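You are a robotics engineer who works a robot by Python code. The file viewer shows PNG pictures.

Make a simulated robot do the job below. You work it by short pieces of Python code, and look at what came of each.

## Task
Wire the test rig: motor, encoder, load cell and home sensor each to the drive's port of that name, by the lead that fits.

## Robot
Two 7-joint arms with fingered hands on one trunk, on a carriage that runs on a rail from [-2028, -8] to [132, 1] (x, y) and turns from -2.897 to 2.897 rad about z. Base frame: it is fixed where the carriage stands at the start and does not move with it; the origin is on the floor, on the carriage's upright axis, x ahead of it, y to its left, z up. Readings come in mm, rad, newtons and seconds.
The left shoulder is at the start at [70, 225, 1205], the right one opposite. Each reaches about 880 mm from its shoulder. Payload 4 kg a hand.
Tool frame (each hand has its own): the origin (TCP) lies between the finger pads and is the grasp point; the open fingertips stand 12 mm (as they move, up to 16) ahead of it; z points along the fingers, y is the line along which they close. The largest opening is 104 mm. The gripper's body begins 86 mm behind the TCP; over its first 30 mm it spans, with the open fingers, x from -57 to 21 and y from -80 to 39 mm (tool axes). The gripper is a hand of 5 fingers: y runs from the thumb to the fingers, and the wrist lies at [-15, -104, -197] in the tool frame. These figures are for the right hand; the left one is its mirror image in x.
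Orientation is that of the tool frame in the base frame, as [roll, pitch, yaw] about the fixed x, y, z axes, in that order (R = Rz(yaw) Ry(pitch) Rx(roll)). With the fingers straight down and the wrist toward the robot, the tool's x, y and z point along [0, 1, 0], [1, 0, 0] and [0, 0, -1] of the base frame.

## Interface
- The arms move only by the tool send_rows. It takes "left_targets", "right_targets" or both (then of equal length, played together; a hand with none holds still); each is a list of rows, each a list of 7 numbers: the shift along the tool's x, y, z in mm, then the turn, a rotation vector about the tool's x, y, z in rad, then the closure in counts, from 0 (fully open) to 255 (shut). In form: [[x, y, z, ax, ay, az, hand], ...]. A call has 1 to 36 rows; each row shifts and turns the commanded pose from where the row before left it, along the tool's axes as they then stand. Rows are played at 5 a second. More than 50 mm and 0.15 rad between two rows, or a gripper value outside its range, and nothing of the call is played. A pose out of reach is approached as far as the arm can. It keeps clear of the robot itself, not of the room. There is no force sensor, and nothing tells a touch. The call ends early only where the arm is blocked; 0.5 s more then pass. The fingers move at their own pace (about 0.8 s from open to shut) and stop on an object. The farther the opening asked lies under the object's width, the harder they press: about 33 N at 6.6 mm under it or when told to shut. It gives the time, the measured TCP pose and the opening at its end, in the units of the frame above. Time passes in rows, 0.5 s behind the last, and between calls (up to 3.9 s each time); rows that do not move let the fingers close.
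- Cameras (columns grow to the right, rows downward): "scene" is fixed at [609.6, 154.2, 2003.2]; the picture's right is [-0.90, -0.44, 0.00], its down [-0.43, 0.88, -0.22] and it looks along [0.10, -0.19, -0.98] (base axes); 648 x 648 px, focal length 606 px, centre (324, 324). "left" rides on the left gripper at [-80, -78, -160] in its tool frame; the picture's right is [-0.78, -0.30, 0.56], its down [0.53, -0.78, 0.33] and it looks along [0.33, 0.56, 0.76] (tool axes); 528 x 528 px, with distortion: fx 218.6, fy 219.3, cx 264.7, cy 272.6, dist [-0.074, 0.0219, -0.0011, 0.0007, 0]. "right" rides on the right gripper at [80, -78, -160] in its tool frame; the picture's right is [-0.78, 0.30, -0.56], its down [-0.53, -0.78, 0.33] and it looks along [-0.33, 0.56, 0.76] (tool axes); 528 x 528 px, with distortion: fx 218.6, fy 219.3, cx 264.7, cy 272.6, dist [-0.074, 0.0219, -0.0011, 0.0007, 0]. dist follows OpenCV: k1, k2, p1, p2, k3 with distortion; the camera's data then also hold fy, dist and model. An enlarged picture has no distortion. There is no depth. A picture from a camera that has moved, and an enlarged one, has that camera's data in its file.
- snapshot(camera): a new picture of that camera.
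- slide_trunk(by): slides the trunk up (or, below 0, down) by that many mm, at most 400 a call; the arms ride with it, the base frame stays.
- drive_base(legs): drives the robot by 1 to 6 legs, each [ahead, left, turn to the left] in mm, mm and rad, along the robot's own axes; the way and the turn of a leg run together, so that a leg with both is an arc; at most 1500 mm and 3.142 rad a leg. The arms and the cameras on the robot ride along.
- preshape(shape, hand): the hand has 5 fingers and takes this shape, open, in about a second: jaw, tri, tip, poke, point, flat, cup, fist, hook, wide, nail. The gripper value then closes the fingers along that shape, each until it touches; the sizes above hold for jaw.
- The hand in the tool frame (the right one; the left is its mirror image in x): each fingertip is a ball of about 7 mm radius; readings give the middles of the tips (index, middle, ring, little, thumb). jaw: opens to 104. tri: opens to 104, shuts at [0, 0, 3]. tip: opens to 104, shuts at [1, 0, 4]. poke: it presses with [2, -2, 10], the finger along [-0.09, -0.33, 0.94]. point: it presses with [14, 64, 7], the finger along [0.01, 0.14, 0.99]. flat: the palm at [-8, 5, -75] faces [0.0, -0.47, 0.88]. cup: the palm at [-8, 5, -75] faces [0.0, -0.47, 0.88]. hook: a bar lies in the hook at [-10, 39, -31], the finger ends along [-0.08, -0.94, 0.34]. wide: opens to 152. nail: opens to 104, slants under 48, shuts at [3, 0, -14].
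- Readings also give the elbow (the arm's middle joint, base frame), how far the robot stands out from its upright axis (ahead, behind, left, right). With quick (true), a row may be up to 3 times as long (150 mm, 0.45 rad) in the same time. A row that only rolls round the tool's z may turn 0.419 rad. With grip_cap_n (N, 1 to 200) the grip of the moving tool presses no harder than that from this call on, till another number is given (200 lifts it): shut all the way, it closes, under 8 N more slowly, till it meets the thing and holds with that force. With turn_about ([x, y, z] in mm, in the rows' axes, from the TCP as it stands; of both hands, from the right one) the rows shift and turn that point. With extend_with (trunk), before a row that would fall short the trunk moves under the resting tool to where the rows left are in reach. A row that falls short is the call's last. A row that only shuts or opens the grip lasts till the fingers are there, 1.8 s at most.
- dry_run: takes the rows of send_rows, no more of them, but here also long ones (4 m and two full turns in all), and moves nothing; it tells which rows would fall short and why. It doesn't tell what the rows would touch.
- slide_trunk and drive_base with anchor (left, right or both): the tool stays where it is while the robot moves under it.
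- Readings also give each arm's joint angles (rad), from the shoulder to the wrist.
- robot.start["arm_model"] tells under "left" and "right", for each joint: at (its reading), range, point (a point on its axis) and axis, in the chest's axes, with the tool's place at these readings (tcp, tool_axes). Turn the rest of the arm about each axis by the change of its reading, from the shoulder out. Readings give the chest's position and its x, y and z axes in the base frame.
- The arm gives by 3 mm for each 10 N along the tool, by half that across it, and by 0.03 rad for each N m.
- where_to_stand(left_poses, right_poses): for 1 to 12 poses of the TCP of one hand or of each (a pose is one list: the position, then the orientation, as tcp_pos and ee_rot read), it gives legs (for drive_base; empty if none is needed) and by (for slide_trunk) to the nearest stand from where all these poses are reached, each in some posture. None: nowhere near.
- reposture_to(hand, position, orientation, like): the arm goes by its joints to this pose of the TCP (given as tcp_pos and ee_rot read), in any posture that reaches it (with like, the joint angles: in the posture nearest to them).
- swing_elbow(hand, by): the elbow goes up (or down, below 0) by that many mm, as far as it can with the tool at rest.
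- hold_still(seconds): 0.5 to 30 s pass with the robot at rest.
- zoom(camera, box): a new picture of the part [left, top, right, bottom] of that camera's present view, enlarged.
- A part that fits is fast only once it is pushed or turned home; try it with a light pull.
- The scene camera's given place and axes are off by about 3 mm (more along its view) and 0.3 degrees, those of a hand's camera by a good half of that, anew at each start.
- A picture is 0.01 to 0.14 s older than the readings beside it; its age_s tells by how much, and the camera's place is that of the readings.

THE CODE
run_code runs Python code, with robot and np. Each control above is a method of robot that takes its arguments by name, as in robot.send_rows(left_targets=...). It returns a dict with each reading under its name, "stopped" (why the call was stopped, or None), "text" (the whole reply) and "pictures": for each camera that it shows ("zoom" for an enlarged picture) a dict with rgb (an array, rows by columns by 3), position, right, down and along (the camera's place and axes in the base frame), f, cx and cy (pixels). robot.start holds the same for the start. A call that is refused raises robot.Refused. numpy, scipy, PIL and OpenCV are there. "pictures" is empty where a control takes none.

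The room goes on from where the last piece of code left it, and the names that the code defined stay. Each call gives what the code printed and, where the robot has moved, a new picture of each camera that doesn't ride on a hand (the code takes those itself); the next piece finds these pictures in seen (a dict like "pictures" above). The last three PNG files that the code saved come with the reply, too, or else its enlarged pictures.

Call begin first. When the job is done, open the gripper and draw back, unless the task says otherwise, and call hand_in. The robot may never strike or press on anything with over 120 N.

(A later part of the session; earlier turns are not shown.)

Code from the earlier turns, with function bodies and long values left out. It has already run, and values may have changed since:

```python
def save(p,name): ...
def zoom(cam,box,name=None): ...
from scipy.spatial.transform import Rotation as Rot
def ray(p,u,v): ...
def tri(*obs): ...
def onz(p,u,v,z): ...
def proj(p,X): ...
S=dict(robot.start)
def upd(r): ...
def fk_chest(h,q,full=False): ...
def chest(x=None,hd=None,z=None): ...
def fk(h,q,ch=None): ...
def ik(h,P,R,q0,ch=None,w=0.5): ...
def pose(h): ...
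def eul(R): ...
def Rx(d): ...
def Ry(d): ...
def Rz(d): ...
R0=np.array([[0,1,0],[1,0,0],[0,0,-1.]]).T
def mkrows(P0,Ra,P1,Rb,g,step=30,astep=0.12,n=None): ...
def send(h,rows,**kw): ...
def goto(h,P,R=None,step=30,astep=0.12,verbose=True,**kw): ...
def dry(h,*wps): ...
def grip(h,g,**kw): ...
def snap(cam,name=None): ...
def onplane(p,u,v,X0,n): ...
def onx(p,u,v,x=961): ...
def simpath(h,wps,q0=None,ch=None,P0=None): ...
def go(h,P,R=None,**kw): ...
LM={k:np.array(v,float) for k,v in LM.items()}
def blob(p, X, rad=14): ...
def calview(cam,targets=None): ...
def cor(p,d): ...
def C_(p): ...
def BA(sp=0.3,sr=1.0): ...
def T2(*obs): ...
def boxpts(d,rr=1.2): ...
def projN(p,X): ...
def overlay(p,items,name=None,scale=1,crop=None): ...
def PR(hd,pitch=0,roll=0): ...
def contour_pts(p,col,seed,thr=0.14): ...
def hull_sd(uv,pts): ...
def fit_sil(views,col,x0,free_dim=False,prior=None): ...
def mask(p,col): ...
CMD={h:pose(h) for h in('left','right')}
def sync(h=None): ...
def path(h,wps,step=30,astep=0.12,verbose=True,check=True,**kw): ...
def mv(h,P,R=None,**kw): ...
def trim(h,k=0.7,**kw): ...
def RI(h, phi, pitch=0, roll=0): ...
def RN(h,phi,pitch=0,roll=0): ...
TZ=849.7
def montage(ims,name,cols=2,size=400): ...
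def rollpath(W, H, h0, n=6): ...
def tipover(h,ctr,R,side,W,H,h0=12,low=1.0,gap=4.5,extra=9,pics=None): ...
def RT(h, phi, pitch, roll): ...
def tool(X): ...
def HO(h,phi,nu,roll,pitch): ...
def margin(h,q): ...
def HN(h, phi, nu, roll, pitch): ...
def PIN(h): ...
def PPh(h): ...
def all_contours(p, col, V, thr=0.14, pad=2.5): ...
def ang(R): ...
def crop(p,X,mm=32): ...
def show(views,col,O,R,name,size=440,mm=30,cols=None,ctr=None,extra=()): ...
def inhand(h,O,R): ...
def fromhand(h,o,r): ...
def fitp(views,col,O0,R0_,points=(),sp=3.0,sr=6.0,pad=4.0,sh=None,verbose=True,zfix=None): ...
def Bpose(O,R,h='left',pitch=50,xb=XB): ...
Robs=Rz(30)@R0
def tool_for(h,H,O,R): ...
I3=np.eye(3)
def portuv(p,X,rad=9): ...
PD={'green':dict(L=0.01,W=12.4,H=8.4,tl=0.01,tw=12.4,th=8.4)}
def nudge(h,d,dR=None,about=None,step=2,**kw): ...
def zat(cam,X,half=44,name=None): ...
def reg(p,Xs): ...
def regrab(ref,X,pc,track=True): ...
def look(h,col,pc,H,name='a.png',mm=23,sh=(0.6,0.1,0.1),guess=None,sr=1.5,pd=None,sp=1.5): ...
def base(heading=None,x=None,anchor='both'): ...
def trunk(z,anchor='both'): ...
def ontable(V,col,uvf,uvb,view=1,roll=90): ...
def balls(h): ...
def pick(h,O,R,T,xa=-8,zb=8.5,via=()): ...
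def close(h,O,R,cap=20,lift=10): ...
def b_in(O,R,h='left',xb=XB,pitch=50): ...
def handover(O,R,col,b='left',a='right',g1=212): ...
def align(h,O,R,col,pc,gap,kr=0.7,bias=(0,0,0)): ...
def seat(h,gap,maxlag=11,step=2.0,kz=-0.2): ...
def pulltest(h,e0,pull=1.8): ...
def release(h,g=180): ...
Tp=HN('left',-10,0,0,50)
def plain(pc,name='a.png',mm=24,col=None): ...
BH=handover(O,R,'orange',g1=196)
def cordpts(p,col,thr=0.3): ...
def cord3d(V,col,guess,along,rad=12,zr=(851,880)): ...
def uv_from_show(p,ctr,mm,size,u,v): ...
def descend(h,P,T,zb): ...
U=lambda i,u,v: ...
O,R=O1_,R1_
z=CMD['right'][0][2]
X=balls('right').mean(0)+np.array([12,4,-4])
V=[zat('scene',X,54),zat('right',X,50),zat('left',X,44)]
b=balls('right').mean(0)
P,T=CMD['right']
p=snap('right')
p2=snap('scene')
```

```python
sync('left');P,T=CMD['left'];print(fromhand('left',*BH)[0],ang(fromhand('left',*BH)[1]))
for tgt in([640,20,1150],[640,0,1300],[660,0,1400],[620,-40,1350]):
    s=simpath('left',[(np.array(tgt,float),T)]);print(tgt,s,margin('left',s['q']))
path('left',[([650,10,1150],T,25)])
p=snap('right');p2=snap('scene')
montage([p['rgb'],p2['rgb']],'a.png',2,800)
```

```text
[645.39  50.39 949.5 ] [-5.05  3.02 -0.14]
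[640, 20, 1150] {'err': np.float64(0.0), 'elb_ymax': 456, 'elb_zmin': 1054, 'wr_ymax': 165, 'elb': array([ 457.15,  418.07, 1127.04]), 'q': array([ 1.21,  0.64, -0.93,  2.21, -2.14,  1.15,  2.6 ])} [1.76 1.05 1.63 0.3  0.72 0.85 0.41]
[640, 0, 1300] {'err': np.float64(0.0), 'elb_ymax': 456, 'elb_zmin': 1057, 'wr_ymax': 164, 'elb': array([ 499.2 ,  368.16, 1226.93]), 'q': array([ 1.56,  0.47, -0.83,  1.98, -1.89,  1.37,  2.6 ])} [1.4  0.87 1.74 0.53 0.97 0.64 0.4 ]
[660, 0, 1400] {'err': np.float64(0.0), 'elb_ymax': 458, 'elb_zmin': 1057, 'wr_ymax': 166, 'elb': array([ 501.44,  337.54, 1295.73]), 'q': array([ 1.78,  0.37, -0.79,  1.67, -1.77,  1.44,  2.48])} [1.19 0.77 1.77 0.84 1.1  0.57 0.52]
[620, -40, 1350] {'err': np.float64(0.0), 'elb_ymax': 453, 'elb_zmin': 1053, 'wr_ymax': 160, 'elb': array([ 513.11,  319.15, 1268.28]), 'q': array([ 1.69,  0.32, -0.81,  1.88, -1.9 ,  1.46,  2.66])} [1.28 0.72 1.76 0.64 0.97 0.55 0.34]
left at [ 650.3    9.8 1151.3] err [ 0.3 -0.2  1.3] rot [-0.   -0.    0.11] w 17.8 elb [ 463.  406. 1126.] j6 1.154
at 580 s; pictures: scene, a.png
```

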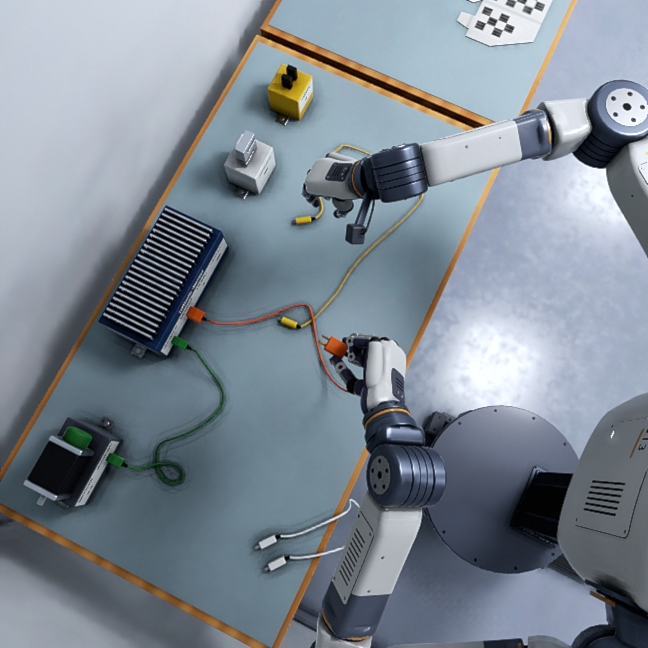

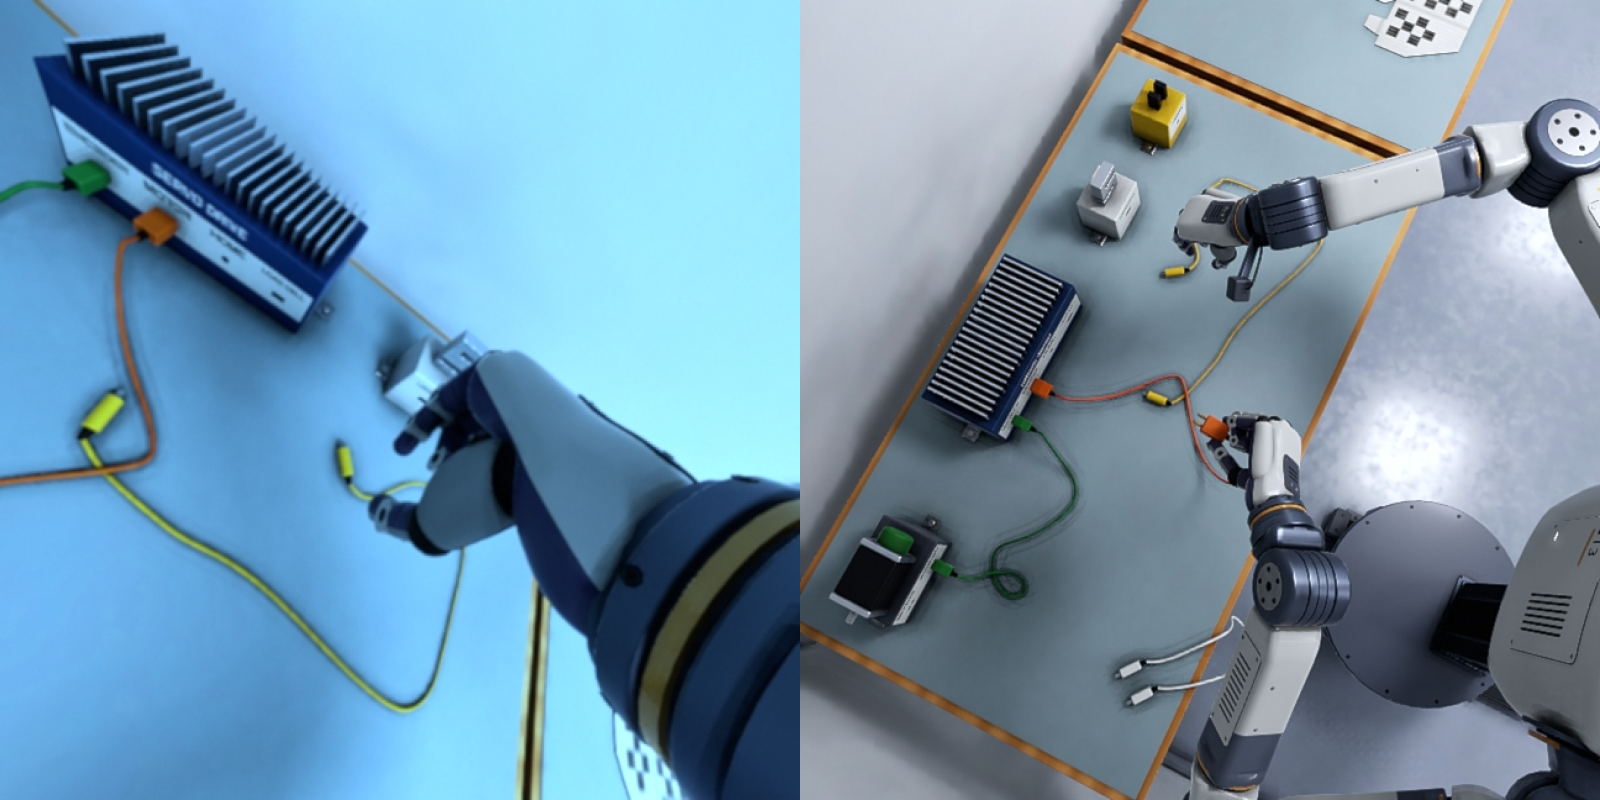

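```python
P,T=CMD['left']
path('left',[([670,-10,1340],T,20)])
p=snap('right');p2=snap('scene')
montage([p['rgb'],p2['rgb']],'a.png',2,800)
```

```text
left at [ 669.3  -11.2 1340.5] err [-0.7 -1.2  0.5] rot [0. 0. 0.] w 17.8 elb [ 508.  345. 1252.] j6 1.381
at 585 s; pictures: scene, a.png
```

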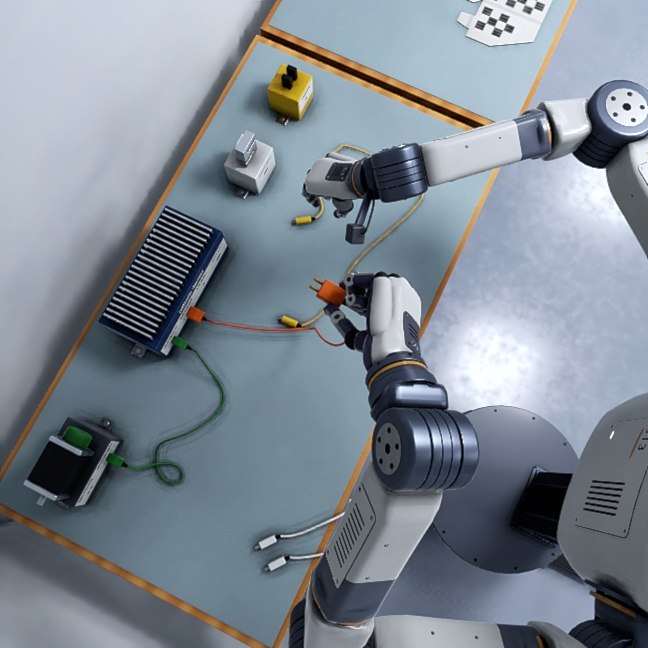

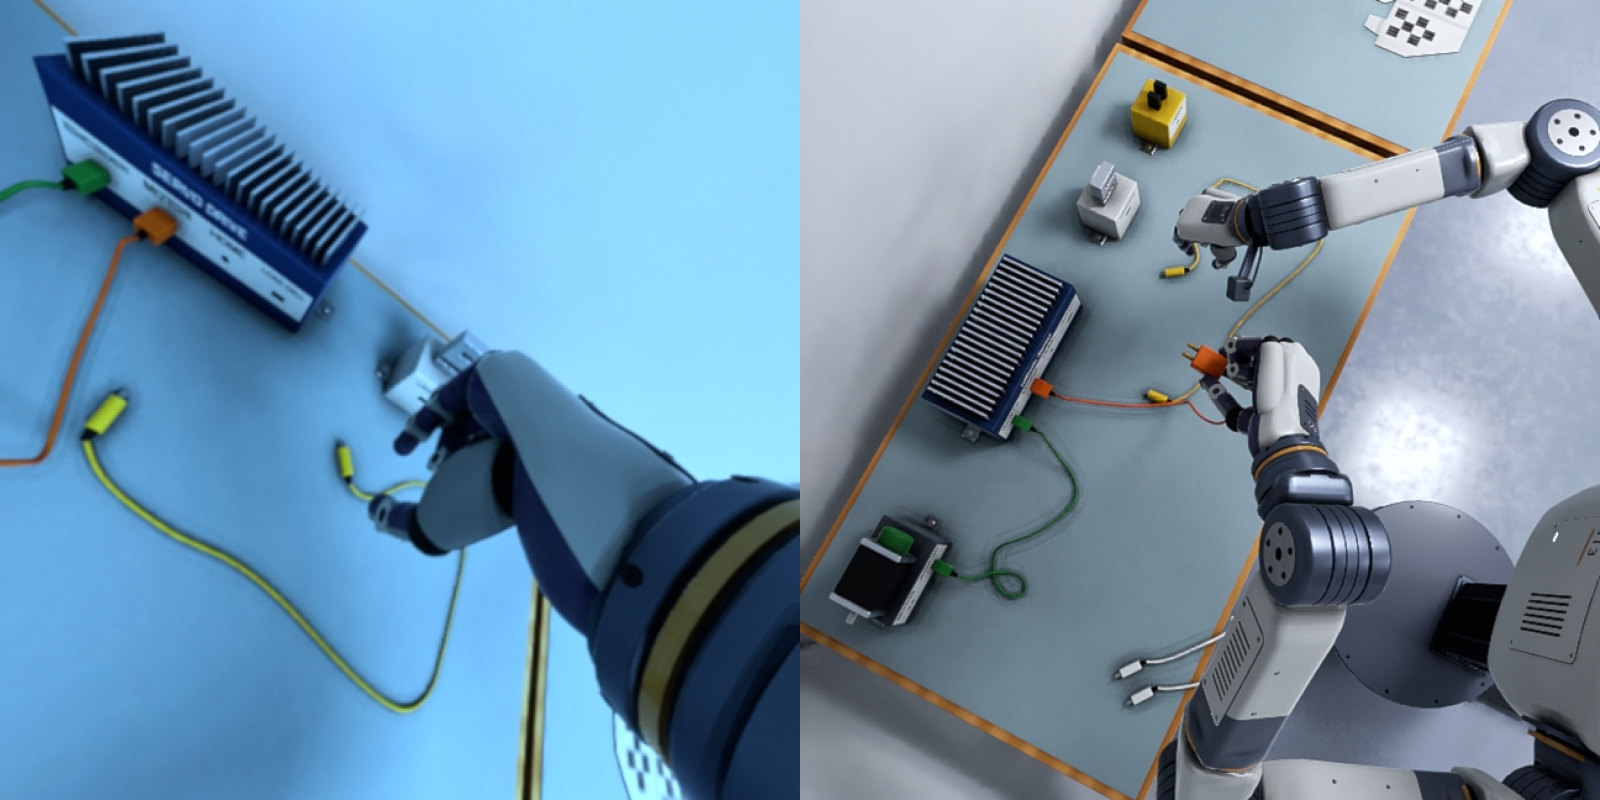

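```python
P,T=CMD['left']
path('left',[([700,70,1290],T,20),([760,130,1170],T,20)])
base(-12)
pc=(LM['m_m1']+LM['m_m2'])/2
Pi,Ti=tool_for('left',BH,pc+[-30,0,0],I3)
W=[(np.array([830,220,1080.]),Ti),(Pi+[-10,-60,70],Ti),(Pi+[0,0,30],Ti),(Pi,Ti),(Pi+[32,0,0],Ti)]
s=simpath('left',W);print(s,margin('left',s['q']))
```

```text
left at [ 758.1  130.7 1170.6] err [-1.9  0.7  0.6] rot [-0.04 -0.11  0.01] w 17.8 elb [ 433.  445. 1132.] j6 1.068
base [118.6, 4.0, -0.206] chest [118.6, 1.3, 1213.0] elbows [441.7, 464.5, 1142.5] [422.4, -423.0, 1206.2] tcp [758.2, 132.5, 1170.2] [792.5, -226.1, 1019.7]
{'err': np.float64(0.0), 'elb_ymax': 476, 'elb_zmin': 1065, 'wr_ymax': 494, 'elb': array([ 502.49,  378.21, 1093.08]), 'q': array([ 1.02,  0.74, -0.49,  0.37, -1.29,  1.12,  0.58])} [1.95 1.14 2.07 0.33 1.58 0.89 2.42]
at 591 s; pictures: scene
```

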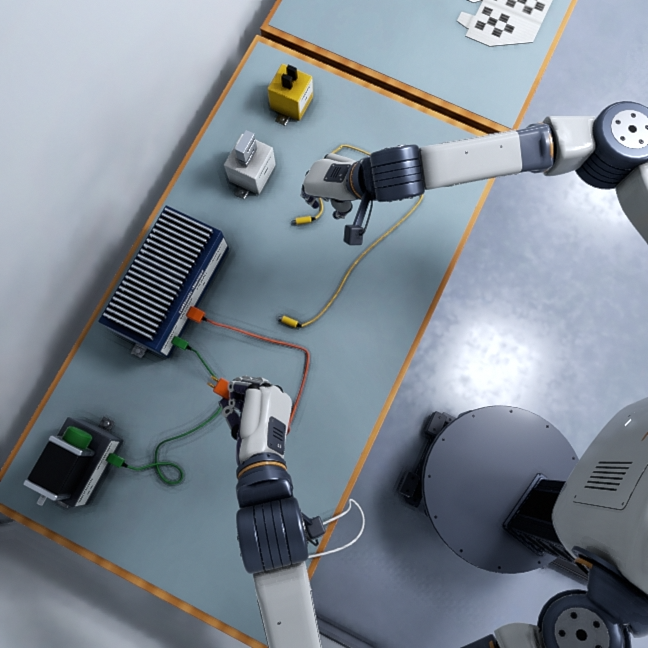

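```python
path('left',W[:2],step=22)
trunk(1165)
for Pobs in([835,120,965],[835,90,965],[835,65,965]):
    s=simpath('right',[([800,-80,1050],Robs),(np.array(Pobs,float)+[0,0,50],Robs),(Pobs,Robs)]);print(Pobs,s,margin('right',s['q']))
s=simpath('left',W[2:]);print(s,margin('left',s['q']))
```

```text
left at [891.6 325.4 959.6] err [ 0.49 -0.45 -2.21] rot [ 0.17 -0.15 -0.02] w 17.8 elb [ 432.  451. 1081.] j6 0.911
chest [119.4, 1.4, 1166.8] elbows [435.1, 452.4, 1054.5] [425.8, -420.2, 1180.5]
[835, 120, 965] {'err': np.float64(21.2), 'elb_ymax': -155, 'elb_zmin': 1160, 'wr_ymax': 38, 'elb': array([ 472.77, -155.02, 1159.59]), 'q': array([ 1.55, -0.38, -1.57,  0.53,  1.4 , -0.85,  0.25])} [1.42 0.02 0.99 0.5  1.46 1.15 2.76]
[835, 90, 965] {'err': np.float64(9.0), 'elb_ymax': -155, 'elb_zmin': 1163, 'wr_ymax': 19, 'elb': array([ 472.82, -155.03, 1162.51]), 'q': array([ 1.56, -0.38, -1.57,  0.46,  1.47, -0.89,  0.15])} [1.41 0.02 0.99 0.43 1.39 1.11 2.86]
[835, 65, 965] {'err': np.float64(0.1), 'elb_ymax': -155, 'elb_zmin': 1162, 'wr_ymax': 0, 'elb': array([ 473.89, -159.76, 1161.7 ]), 'q': array([ 1.55, -0.37, -1.52,  0.42,  1.47, -0.93,  0.07])} [1.42 0.03 1.04 0.39 1.39 1.08 2.93]
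{'err': np.float64(0.0), 'elb_ymax': 453, 'elb_zmin': 1036, 'wr_ymax': 494, 'elb': array([ 488.17,  402.79, 1051.41]), 'q': array([ 0.99,  0.83, -0.52,  0.58, -1.29,  1.11,  0.76])} [1.98 1.23 2.04 0.54 1.57 0.9  2.24]
at 596 s; pictures: scene
```

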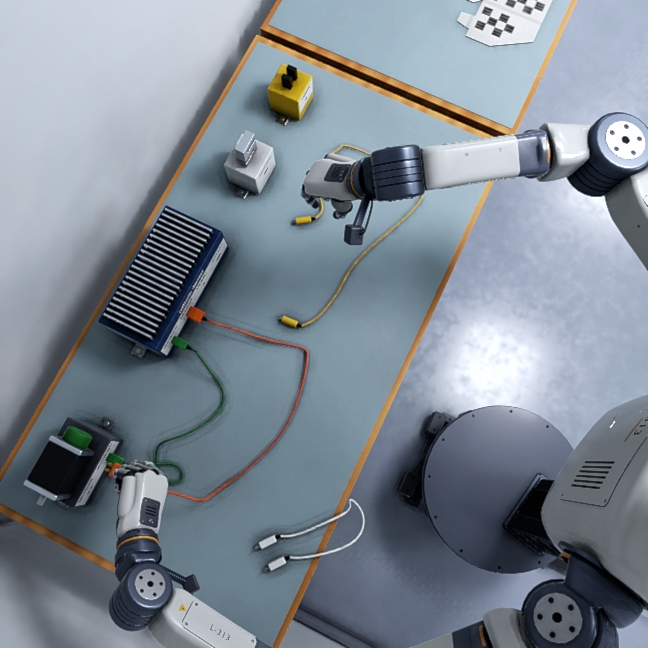

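```python
path('right',[([800,-80,1050],Robs),([832,58,1010],Robs),([832,58,965],Robs)])
path('left',[(Pi+[-4,0,35],Ti,15),(Pi,Ti,8)]);trim('left')
O,R=fromhand('left',*BH)
ports=[LM['m_m1'],LM['m_m2']]
za,zb_=zat('scene',O,54),zat('right',O,44)
show([za,zb_],'orange',O,R,'a.png',size=700,mm=40,ctr=pc+[-15,0,0],extra=[(pc,I3,PD['orange'])])
```

```text
right at [829.1  59.6 963.3] err [-2.9  1.6 -1.7] rot [0.08 0.09 0.26] w 27.0 elb [ 482. -185. 1155.] j6 -0.956
left at [900.3 386.5 891.2] err [-0.81  0.65 -0.61] rot [ 0.17 -0.15 -0.02] w 17.8 elb [ 449.  438. 1034.] j6 1.035
left at [900.7 385.8 891.3] err [-0.41 -0.05 -0.51] rot [-0.13  0.36 -0.14] w 17.8 elb [ 447.  438. 1036.] j6 1.042
at 602 s; pictures: scene, a.png
```

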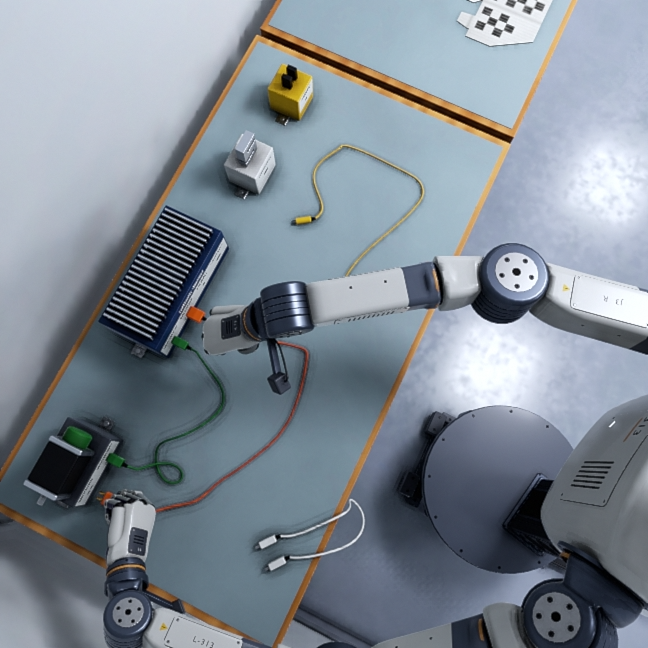

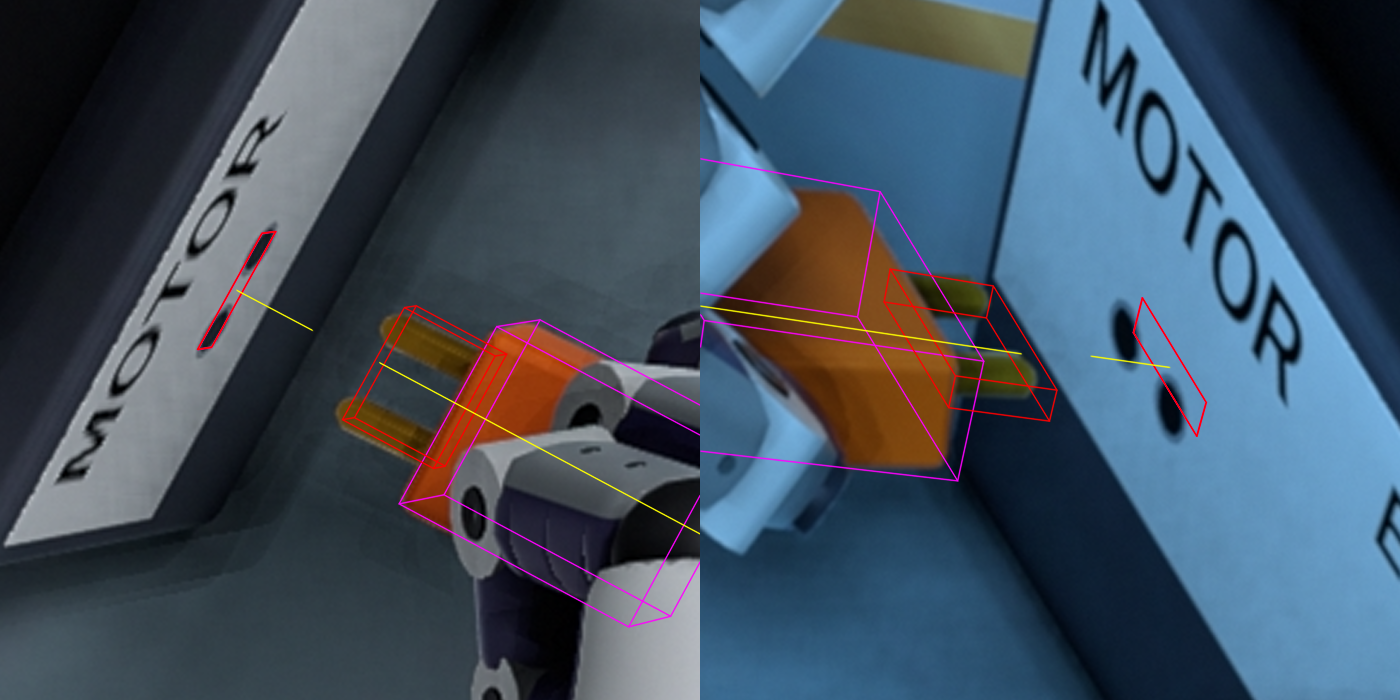

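```python
REF=[reg(za,ports),reg(zb_,ports)]
O,R,V2=look('left','orange',pc,BH)
```

```text
reg scene [-0.01 -0.01] mm; area mm2 5.9
 reg scene [ 0.06 -0.09] mm; area mm2 6.6
 reg right [-2.56  0.59] mm; area mm2 14.2
 reg right [-2.52  0.59] mm; area mm2 14.0
 drift px [-0. -0.] score 1.0
plug [926.46 387.09 889.61] hd,pitch,roll [ 1.77  3.52 -0.23] d [ 1.02  0.68  0.57 -0.05 -3.89  1.89] shifts [ 0.41 -0.34  0.    0.    0.02 -0.02] sd [0.12 0.15 0.18 0.5  0.35 0.51]
tip-port [-17.43   0.93   0.64] face gap 29.4 in hand [15.67 -1.69 20.48]
at 602 s; pictures: a.png
```

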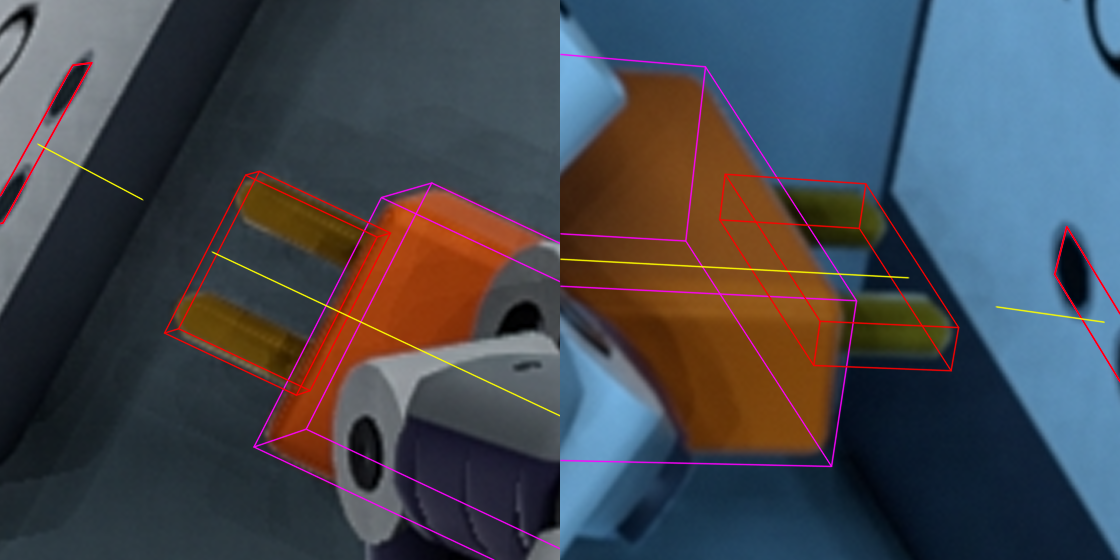

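```python
BH=inhand('left',O,R)
align('left',O,R,'orange',pc,3.5,kr=0.9)
O,R,V2=look('left','orange',pc,BH)
```

```text
left at [913.9 385.7 892.6] err [-1.25 -0.25 -0.62] rot [-0.05  0.4   0.35] w 17.8 elb [ 478.  414. 1051.] j6 1.148
 drift px [-1.03 -1.56] score 0.988
plug [940.88 386.12 889.65] hd,pitch,roll [1.28 0.63 0.58] d [ 1.33 -0.39  0.17  0.53 -0.31  0.63] shifts [-0.39 -0.27 -0.01  0.03  0.01  0.02] sd [0.14 0.17 0.2  0.52 0.36 0.57]
tip-port [-2.99 -0.15  0.07] face gap 14.99 in hand [16.73 -1.34 21.33]
at 604 s; pictures: scene, a.png
```

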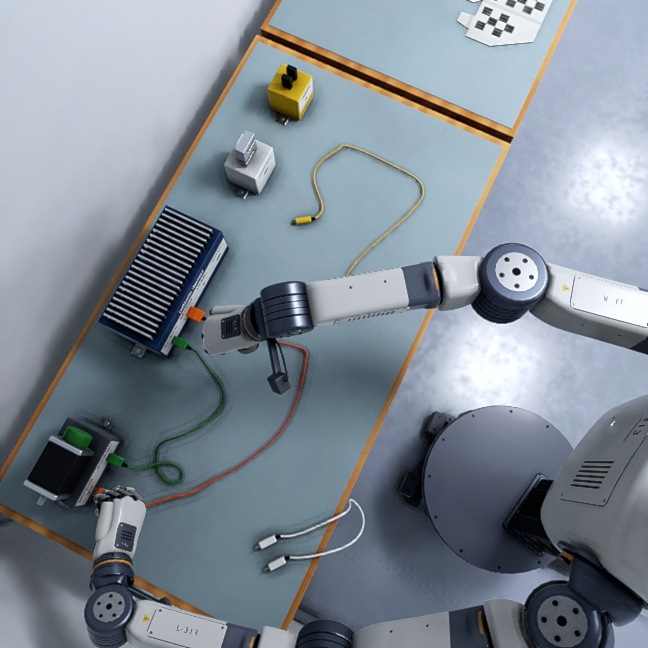

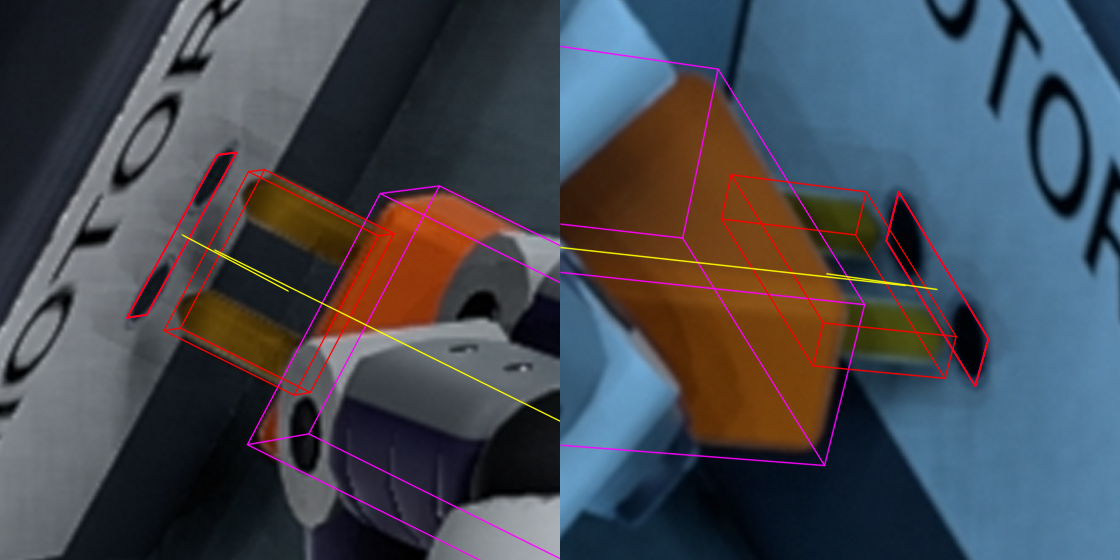

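```python
BH=inhand('left',O,R)
e0=pose('left')[0]-CMD['left'][0]
tip=O+R@[12,0,0]
nudge('left',[8,0.15,-0.05],Rot.from_rotvec(-0.6*Rot.from_matrix(R).as_rotvec()).as_matrix(),tip,step=1.2)
O,R,V2=look('left','orange',pc,BH)
```

```text
left at [921.6 387.1 891.9] err [-1.57  0.47 -1.52] rot [ 0.14 -0.09  0.15] w 17.8 elb [ 490.  403. 1060.] j6 1.194
 drift px [0.7  0.84] score 0.977
plug [947.26 386.45 889.5 ] hd,pitch,roll [ 0.41 -0.43  0.29] d [-1.33 -0.6   0.5  -0.13  1.17  0.09] shifts [ 0.23 -0.29 -0.02 -0.04 -0.04 -0.02] sd [0.15 0.17 0.19 0.5  0.34 0.6 ]
tip-port [ 3.39  0.   -0.29] face gap 8.61 in hand [16.18 -0.67 20.05]
at 606 s; pictures: scene, a.png
```

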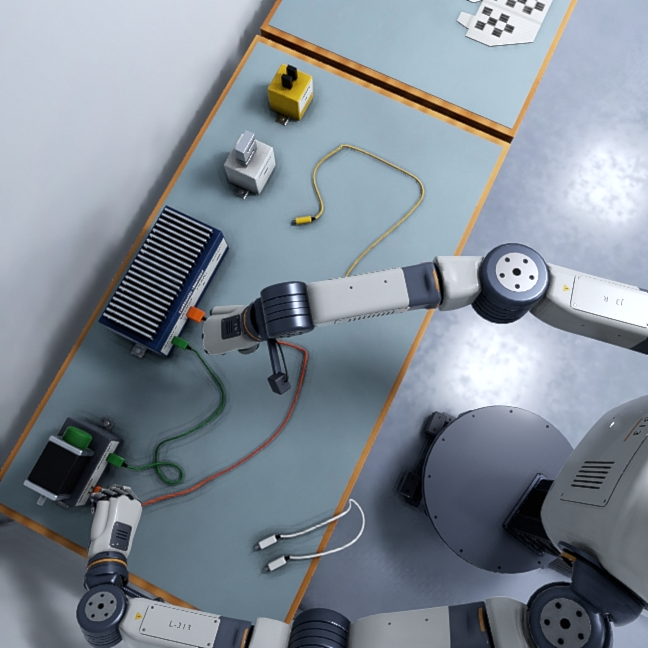

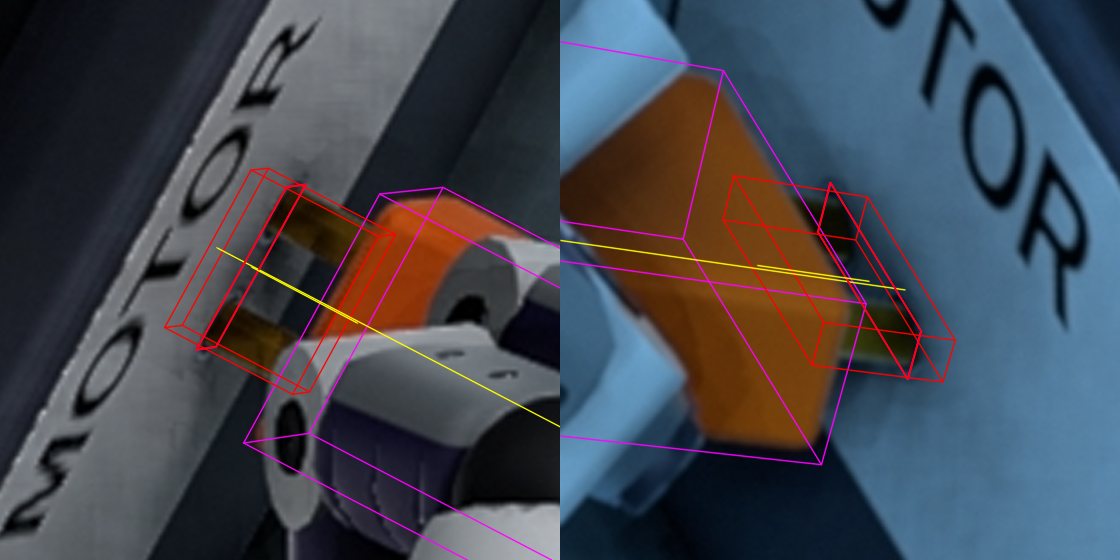

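```python
BH=inhand('left',O,R)
e0=seat('left',8.6)
O,R,V2=look('left','orange',pc,BH)
```

```text
adv 0.0 lag 0.0 dy 0.0 dz 0.0 w 17.8
 adv 2.4 lag -0.4 dy -0.4 dz 0.7 w 17.8
 adv 2.3 lag 1.7 dy -0.6 dz 1.5 w 18.0
 adv 3.6 lag 2.4 dy -0.3 dz 0.0 w 18.0
 adv 6.1 lag 1.9 dy 0.0 dz 0.3 w 18.1
 adv 8.5 lag 1.5 dy -0.4 dz -0.2 w 18.2
 adv 10.1 lag 1.9 dy 0.7 dz 0.7 w 18.3
 adv 10.1 lag 3.9 dy 0.0 dz 0.0 w 19.0
 drift px [5.21 7.25] score 0.838
plug [955.89 386.71 889.64] hd,pitch,roll [-0.06  0.22 -0.46] d [-1.45  0.39  0.24 -0.24 -0.9  -0.22] shifts [ 0.66  0.32  0.03 -0.02  0.01 -0.03] sd [0.15 0.18 0.21 0.55 0.35 0.64]
tip-port [12.03  0.16 -0.02] face gap -0.03 in hand [15.33 -0.97 18.83]
at 612 s; pictures: scene, a.png
```

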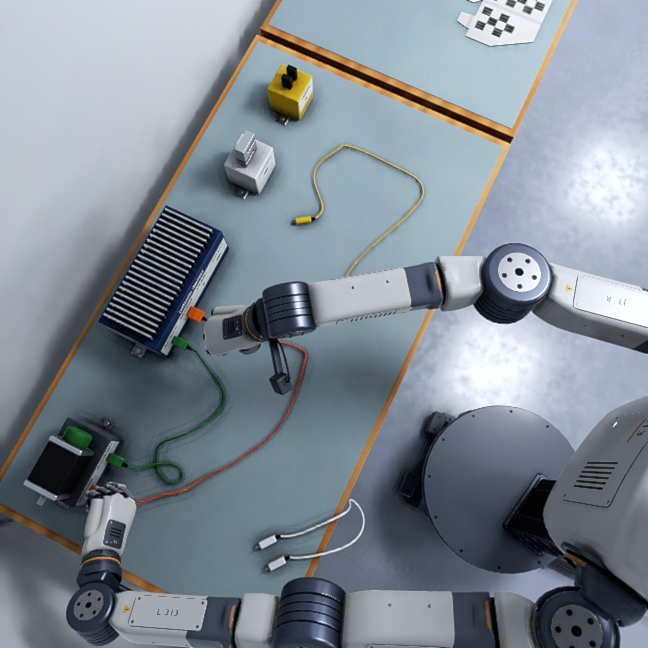

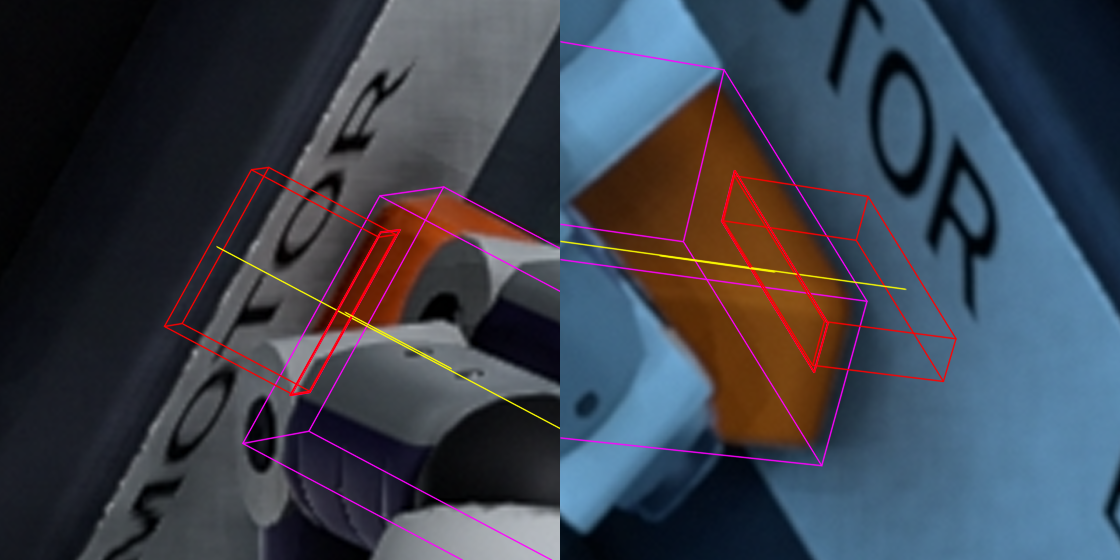

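```python
pulltest('left',e0)
release('left',165)
O,R,V2=look('left','orange',pc,BH,guess=(pc.copy(),I3))
```

```text
unloaded at [930.5 386.5 892.1] err [-0.2 -0.6  0.2]
 pulled: moved [-0.5 -0.2  0.1] err [ 1.8 -0.2  0.1]
left width 36.9 [[0.1, 24.8, 4.3], [8.3, -3.9, -47.2], [24.9, -7.7, -56.4], [37.2, -7.5, -62.9], [-1.3, -26.3, 3.0]]
left at [890.  388.5 980.5] err [ 1.28 -0.6  -0.01] rot [-0.29  0.21  0.1 ] w 36.9 elb [ 453.  455. 1076.] j6 1.206
 drift px [0.03 0.27] score 0.79
plug [956.21 386.86 889.42] hd,pitch,roll [ 0.69 -0.54  0.02] d [ 0.35  0.33 -0.29  0.02  0.54  0.69] shifts [-0.03 -0.3   0.01  0.04  0.03  0.01] sd [0.12 0.16 0.19 0.53 0.35 0.35]
tip-port [12.34  0.47 -0.4 ] face gap -0.35 in hand [-18.53  -3.97 111.01]
at 619 s; pictures: scene, a.png
```

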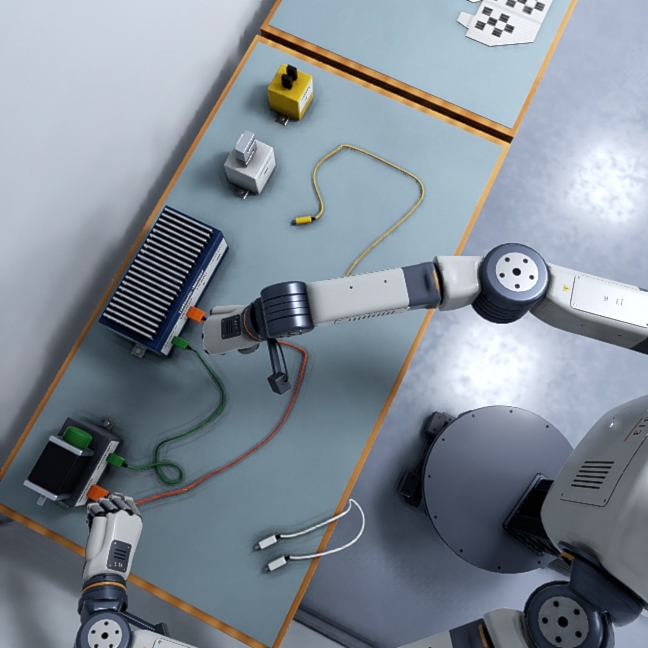

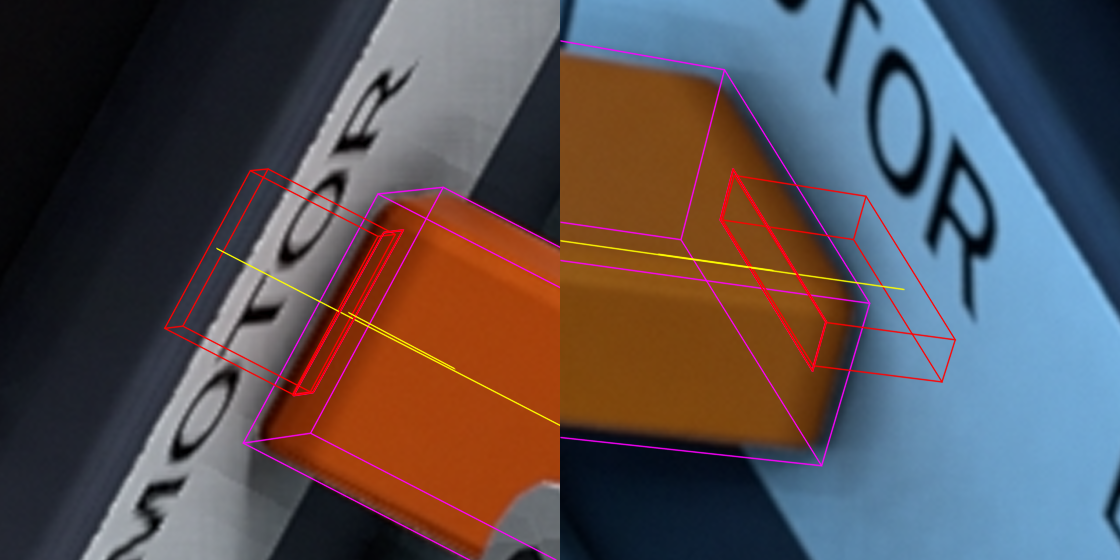

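```python
path('right',[([825,30,1040],Robs),([790,-200,1060],R0)])
P,T=CMD['left']
path('left',[([880,360,1040],T),([840,220,1090],T)])
RobsL=Rz(-30)@R0
s=simpath('left',[([850,200,1060],RobsL)]);print(s,margin('left',s['q']))
path('left',[([850,200,1060],RobsL)])
base(0)
```

```text
right at [ 788.3 -200.5 1060.6] err [-1.7 -0.5  0.6] rot [0.06 0.03 0.36] w 27.0 elb [ 428. -405. 1217.] j6 -1.197
left at [ 840.1  221.  1091.5] err [0.1 1.  1.5] rot [-0.17  0.15  0.17] w 36.9 elb [ 454.  456. 1095.] j6 1.105
{'err': np.float64(0.0), 'elb_ymax': 452, 'elb_zmin': 1048, 'wr_ymax': 320, 'elb': array([ 531.77,  326.05, 1048.13]), 'q': array([ 1.09,  0.56, -0.24,  1.33, -2.34,  1.7 ,  2.98])} [1.88 0.97 2.33 1.18 0.52 0.31 0.02]
left at [ 850.3  201.9 1059.5] err [ 0.3  1.9 -0.5] rot [-0.25  0.25  0.33] w 36.9 elb [ 530.  342. 1054.] j6 1.658
base [116.9, 0.8, -0.006] chest [119.1, 0.7, 1165.3] elbows [503.8, 326.7, 1085.8] [454.6, -435.8, 1213.7] tcp [851.0, 200.4, 1060.7] [788.1, -202.6, 1061.2]
at 629 s; pictures: scene
```

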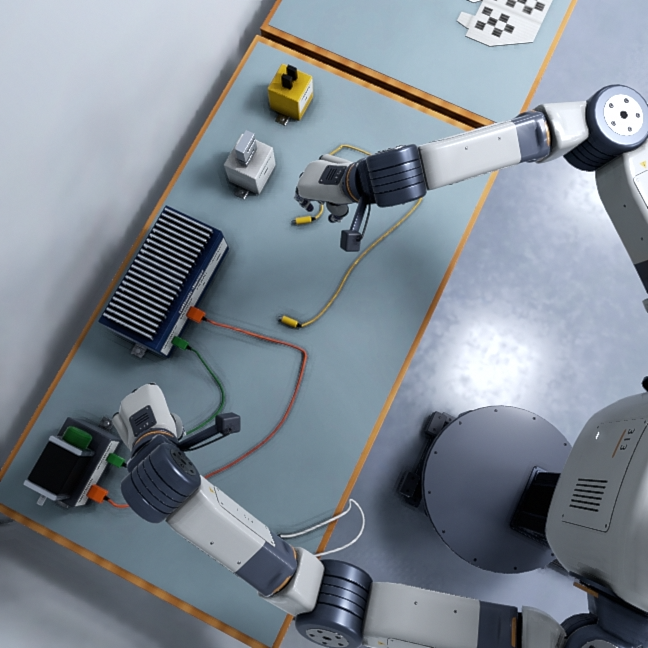

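```python
print(S['left_joint angles'],S['right_joint angles'])
for Pobs in([850,160,965],[870,210,965],[870,150,965]):
    s=simpath('left',[(Pobs,RobsL)]);print(Pobs,s,margin('left',s['q']))
# pose with the wrist straight, to pass to the other wrist posture
s=simpath('left',[([720,100,1240],Tp)]);print(s)
```

```text
[1.267, 0.335, -0.468, 1.079, -2.304, 1.559, 2.941] [1.758, 0.719, -1.574, 1.532, 1.227, -1.251, 0.862]
[850, 160, 965] {'err': np.float64(0.0), 'elb_ymax': 322, 'elb_zmin': 1028, 'wr_ymax': 246, 'elb': array([ 489.35,  312.19, 1027.73]), 'q': array([ 1.09,  0.29, -0.5 ,  1.14, -2.38,  1.42,  2.98])} [1.88 0.69 2.07 1.11 0.48 0.59 0.02]
[870, 210, 965] {'err': np.float64(0.0), 'elb_ymax': 328, 'elb_zmin': 1046, 'wr_ymax': 275, 'elb': array([ 492.73,  326.11, 1045.78]), 'q': array([ 1.14,  0.33, -0.48,  1.  , -2.32,  1.37,  2.85])} [1.83 0.73 2.09 0.96 0.54 0.63 0.15]
[870, 150, 965] {'err': np.float64(0.0), 'elb_ymax': 314, 'elb_zmin': 1044, 'wr_ymax': 241, 'elb': array([ 500.36,  297.12, 1044.44]), 'q': array([ 1.15,  0.25, -0.52,  1.01, -2.38,  1.36,  2.95])} [1.82 0.65 2.04 0.98 0.48 0.64 0.05]
{'err': np.float64(0.0), 'elb_ymax': 356, 'elb_zmin': 1075, 'wr_ymax': 254, 'elb': array([ 499.07,  353.48, 1100.88]), 'q': array([ 1.31,  0.41, -0.4 ,  1.72, -1.86,  1.6 ,  2.07])}
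at 629 s; pictures: none, as the robot has not moved
```

```python
path('right',[([760,-300,1060],R0)])
Tl=Rz(-10)@R0@Rx(25)
print(Tl)
Pl=np.array([800,130,1150.])
s=simpath('left',[(Pl,Tl)]);print(s)
q0=s['q'].copy();q0[4]+=np.pi;q0[5]*=-1;q0[6]-=np.pi
q,e=ik('left',Pl,Tl,q0);print(q,e,fk('left',q)[2][3])
# what a straight joint move would sweep
for a in np.linspace(0,1,7):
    p,T,pts=fk('left',s['q']+(q-s['q'])*a);print(round(a,2),p.round(),pts[3].round(),pts[5].round())
```

```text
right at [ 761.6 -297.4 1058.7] err [ 1.6  2.6 -1.3] rot [-0.11  0.26 -0.28] w 27.0 elb [ 396. -490. 1202.] j6 -1.222
[[ 0.17  0.89 -0.42]
 [ 0.98 -0.16  0.07]
 [ 0.   -0.42 -0.91]]
{'err': np.float64(28.1), 'elb_ymax': 264, 'elb_zmin': 1103, 'wr_ymax': 224, 'elb': array([ 506.93,  186.03, 1283.41]), 'q': array([ 1.87, -0.1 , -0.23,  0.05, -2.84,  1.76,  2.98])}
[ 1.87 -0.11 -0.26  0.05  0.3  -1.76 -0.04] 13.430621096045897 [ 506.22  181.25 1283.58]
0.0 [ 809.  136. 1153.] [ 507.  186. 1283.] [ 812.  153. 1376.]
0.17 [ 911.   32. 1215.] [ 507.  185. 1283.] [ 812.  151. 1376.]
0.33 [ 985.   11. 1347.] [ 507.  184. 1283.] [ 812.  150. 1376.]
0.5 [1027.  107. 1418.] [ 507.  184. 1283.] [ 812.  148. 1376.]
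0.67 [1024.  210. 1345.] [ 506.  183. 1284.] [ 811.  147. 1376.]
0.83 [ 948.  206. 1210.] [ 506.  182. 1284.] [ 811.  145. 1376.]
1.0 [ 809.  129. 1153.] [ 506.  181. 1284.] [ 811.  144. 1376.]
at 630 s; pictures: scene
```

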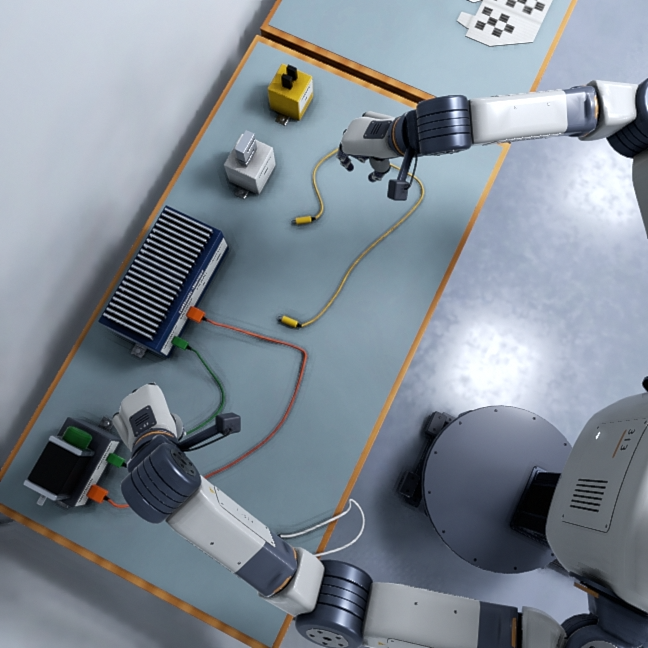

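```python
for q4 in([1.1,0.35,-0.6,1.5],[1.2,0.35,-0.7,1.5],[1.2,0.4,-0.8,1.5]):
    qa=np.r_[q4,-2.2,0.55,2.6];qb=np.r_[q4,-2.2+np.pi,-0.55,2.6-np.pi]
    pa,Ta,pts=fk('left',qa);pb,Tb,_=fk('left',qb)
    print(pa.round(),pb.round(),'elb',pts[3].round(),'wr',pts[5].round(),'z',Ta[:,2],'y',Ta[:,1])
    s=simpath('left',[(pa,Ta)]);print(s)
```

```text
[ 868.   35. 1208.] [ 868.   35. 1208.] elb [ 486.  331. 1033.] wr [ 695.  176. 1221.] z [ 0.85 -0.32 -0.42] y [ 0.13 -0.65  0.75]
{'err': np.float64(0.0), 'elb_ymax': 331, 'elb_zmin': 1010, 'wr_ymax': 247, 'elb': array([ 485.39,  296.95, 1010.3 ]), 'q': array([ 1.03,  0.24, -0.43,  1.5 , -2.22,  0.66,  2.46])}
[ 856.    5. 1235.] [ 856.    5. 1235.] elb [ 498.  330. 1062.] wr [ 688.  151. 1248.] z [ 0.86 -0.32 -0.4 ] y [ 0.06 -0.71  0.7 ]
{'err': np.float64(0.0), 'elb_ymax': 329, 'elb_zmin': 1029, 'wr_ymax': 245, 'elb': array([ 496.92,  286.4 , 1029.49]), 'q': array([ 1.1 ,  0.21, -0.48,  1.5 , -2.23,  0.69,  2.41])}
[ 861.    8. 1187.] [ 861.    8. 1187.] elb [ 493.  344. 1062.] wr [ 691.  150. 1222.] z [ 0.85 -0.26 -0.46] y [ 0.09 -0.78  0.62]
{'err': np.float64(0.0), 'elb_ymax': 328, 'elb_zmin': 1019, 'wr_ymax': 239, 'elb': array([ 490.26,  294.13, 1018.65]), 'q': array([ 1.06,  0.23, -0.52,  1.5 , -2.25,  0.73,  2.37])}
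at 630 s; pictures: none, as the robot has not moved
```

```python
q4=[1.1,0.35,-0.6,1.5];qa=np.r_[q4,-2.2,0.45,2.6];pa,Ta,_=fk('left',qa)
sync('left');path('left',[(pa,Ta)])
q=np.array(S['left_joint angles']);print(q)
qb=q.copy();qb[4]+=np.pi;qb[5]*=-1;qb[6]-=np.pi
try:
    r=upd(robot.reposture_to(hand='left',position=S['left_tcp_pos'],orientation=S['left_ee_rot'],like=[float(v) for v in qb]));print(r['text'][:300])
except robot.Refused as e: print('refused',e)
sync('left');print(S['left_joint angles'],S['left_elbow'])
s=simpath('left',[([850,160,1060],RobsL),([850,160,965],RobsL)]);print(s,margin('left',s['q']))
```

```text
left at [ 868.4   33.7 1228.5] err [ 0.07 -1.56 -1.87] rot [0.05 0.18 0.26] w 36.9 elb [ 484.  292. 1008.] j6 0.572
[ 1.03  0.23 -0.42  1.5  -2.2   0.57  2.43]
t: 637.8
left_tcp_pos: [867.4, 33.9, 1228.3]
left_ee_rot: [1.974, -0.518, 0.991]
left_width: 36.9
left_shape: tip
left_fingertips: [[0.1, 24.8, 4.3], [8.3, -3.9, -47.2], [24.9, -7.7, -56.4], [35.2, -7.8, -61.9], [-1.3, -26.3, 3.0]]
left_joint angles: [1.119, 0.379, -0.649, 1.503, 0.918, -0.421, -0.4
[1.119, 0.379, -0.649, 1.503, 0.918, -0.421, -0.476] [486.8, 339.2, 1041.3]
{'err': np.float64(0.0), 'elb_ymax': 355, 'elb_zmin': 1041, 'wr_ymax': 225, 'elb': array([ 489.14,  342.66, 1053.78]), 'q': array([ 1.17,  0.39, -0.74,  1.14,  0.95, -1.31, -0.07])} [1.8  0.8  1.83 1.1  1.91 0.7  2.93]
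at 638 s; pictures: scene
```

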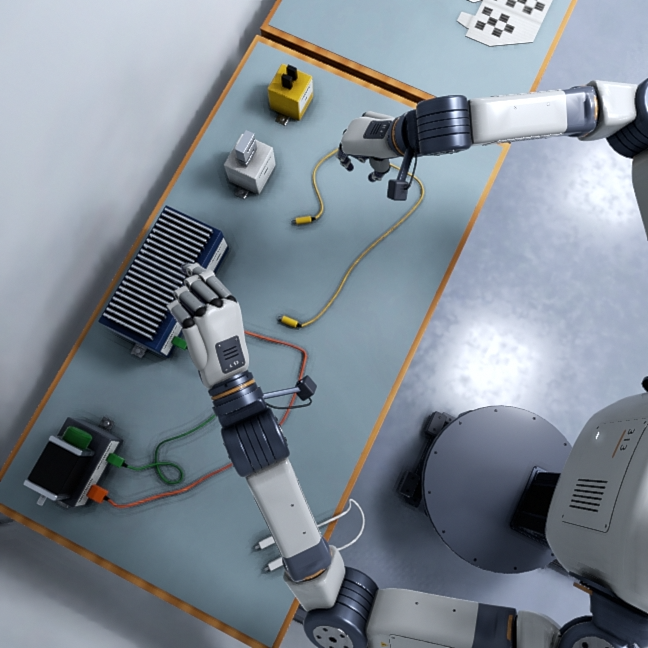

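```python
path('left',[([850,200,1060],RobsL),([850,200,1000],RobsL)])
Tn=HN('right',5,0,0,50)
s=simpath('right',[([760,-200,1000],HN('right',-40,0,0,25)),([760,-70,940],Tn)]);print(s,margin('right',s['q']))
path('right',[([760,-200,1000],HN('right',-40,0,0,25)),([750,-60,950],Tn)])
X=np.array([790,-48,857.])
V=[zat('scene',X,54),zat('right',X,50),zat('left',X,44)]
show(V,'yellow',None,None,'a.png',size=600,mm=40,ctr=X)
```

```text
left at [850.3 199.3 999. ] err [ 0.3 -0.7 -1. ] rot [ 0.    0.24 -0.07] w 36.9 elb [ 489.  356. 1067.] j6 -1.388
{'err': np.float64(0.0), 'elb_ymax': -441, 'elb_zmin': 1158, 'wr_ymax': -186, 'elb': array([ 451.21, -440.93, 1160.43]), 'q': array([ 1.57,  0.74, -1.83,  1.77,  1.06, -0.32, -0.58])} [1.39 1.14 0.73 0.74 1.8  1.69 2.42]
right at [750.1 -58.3 949.2] err [ 0.1  1.7 -0.8] rot [ 0.02  0.04 -0.24] w 27.0 elb [ 452. -438. 1160.] j6 -0.379
at 645 s; pictures: scene, a.png
```

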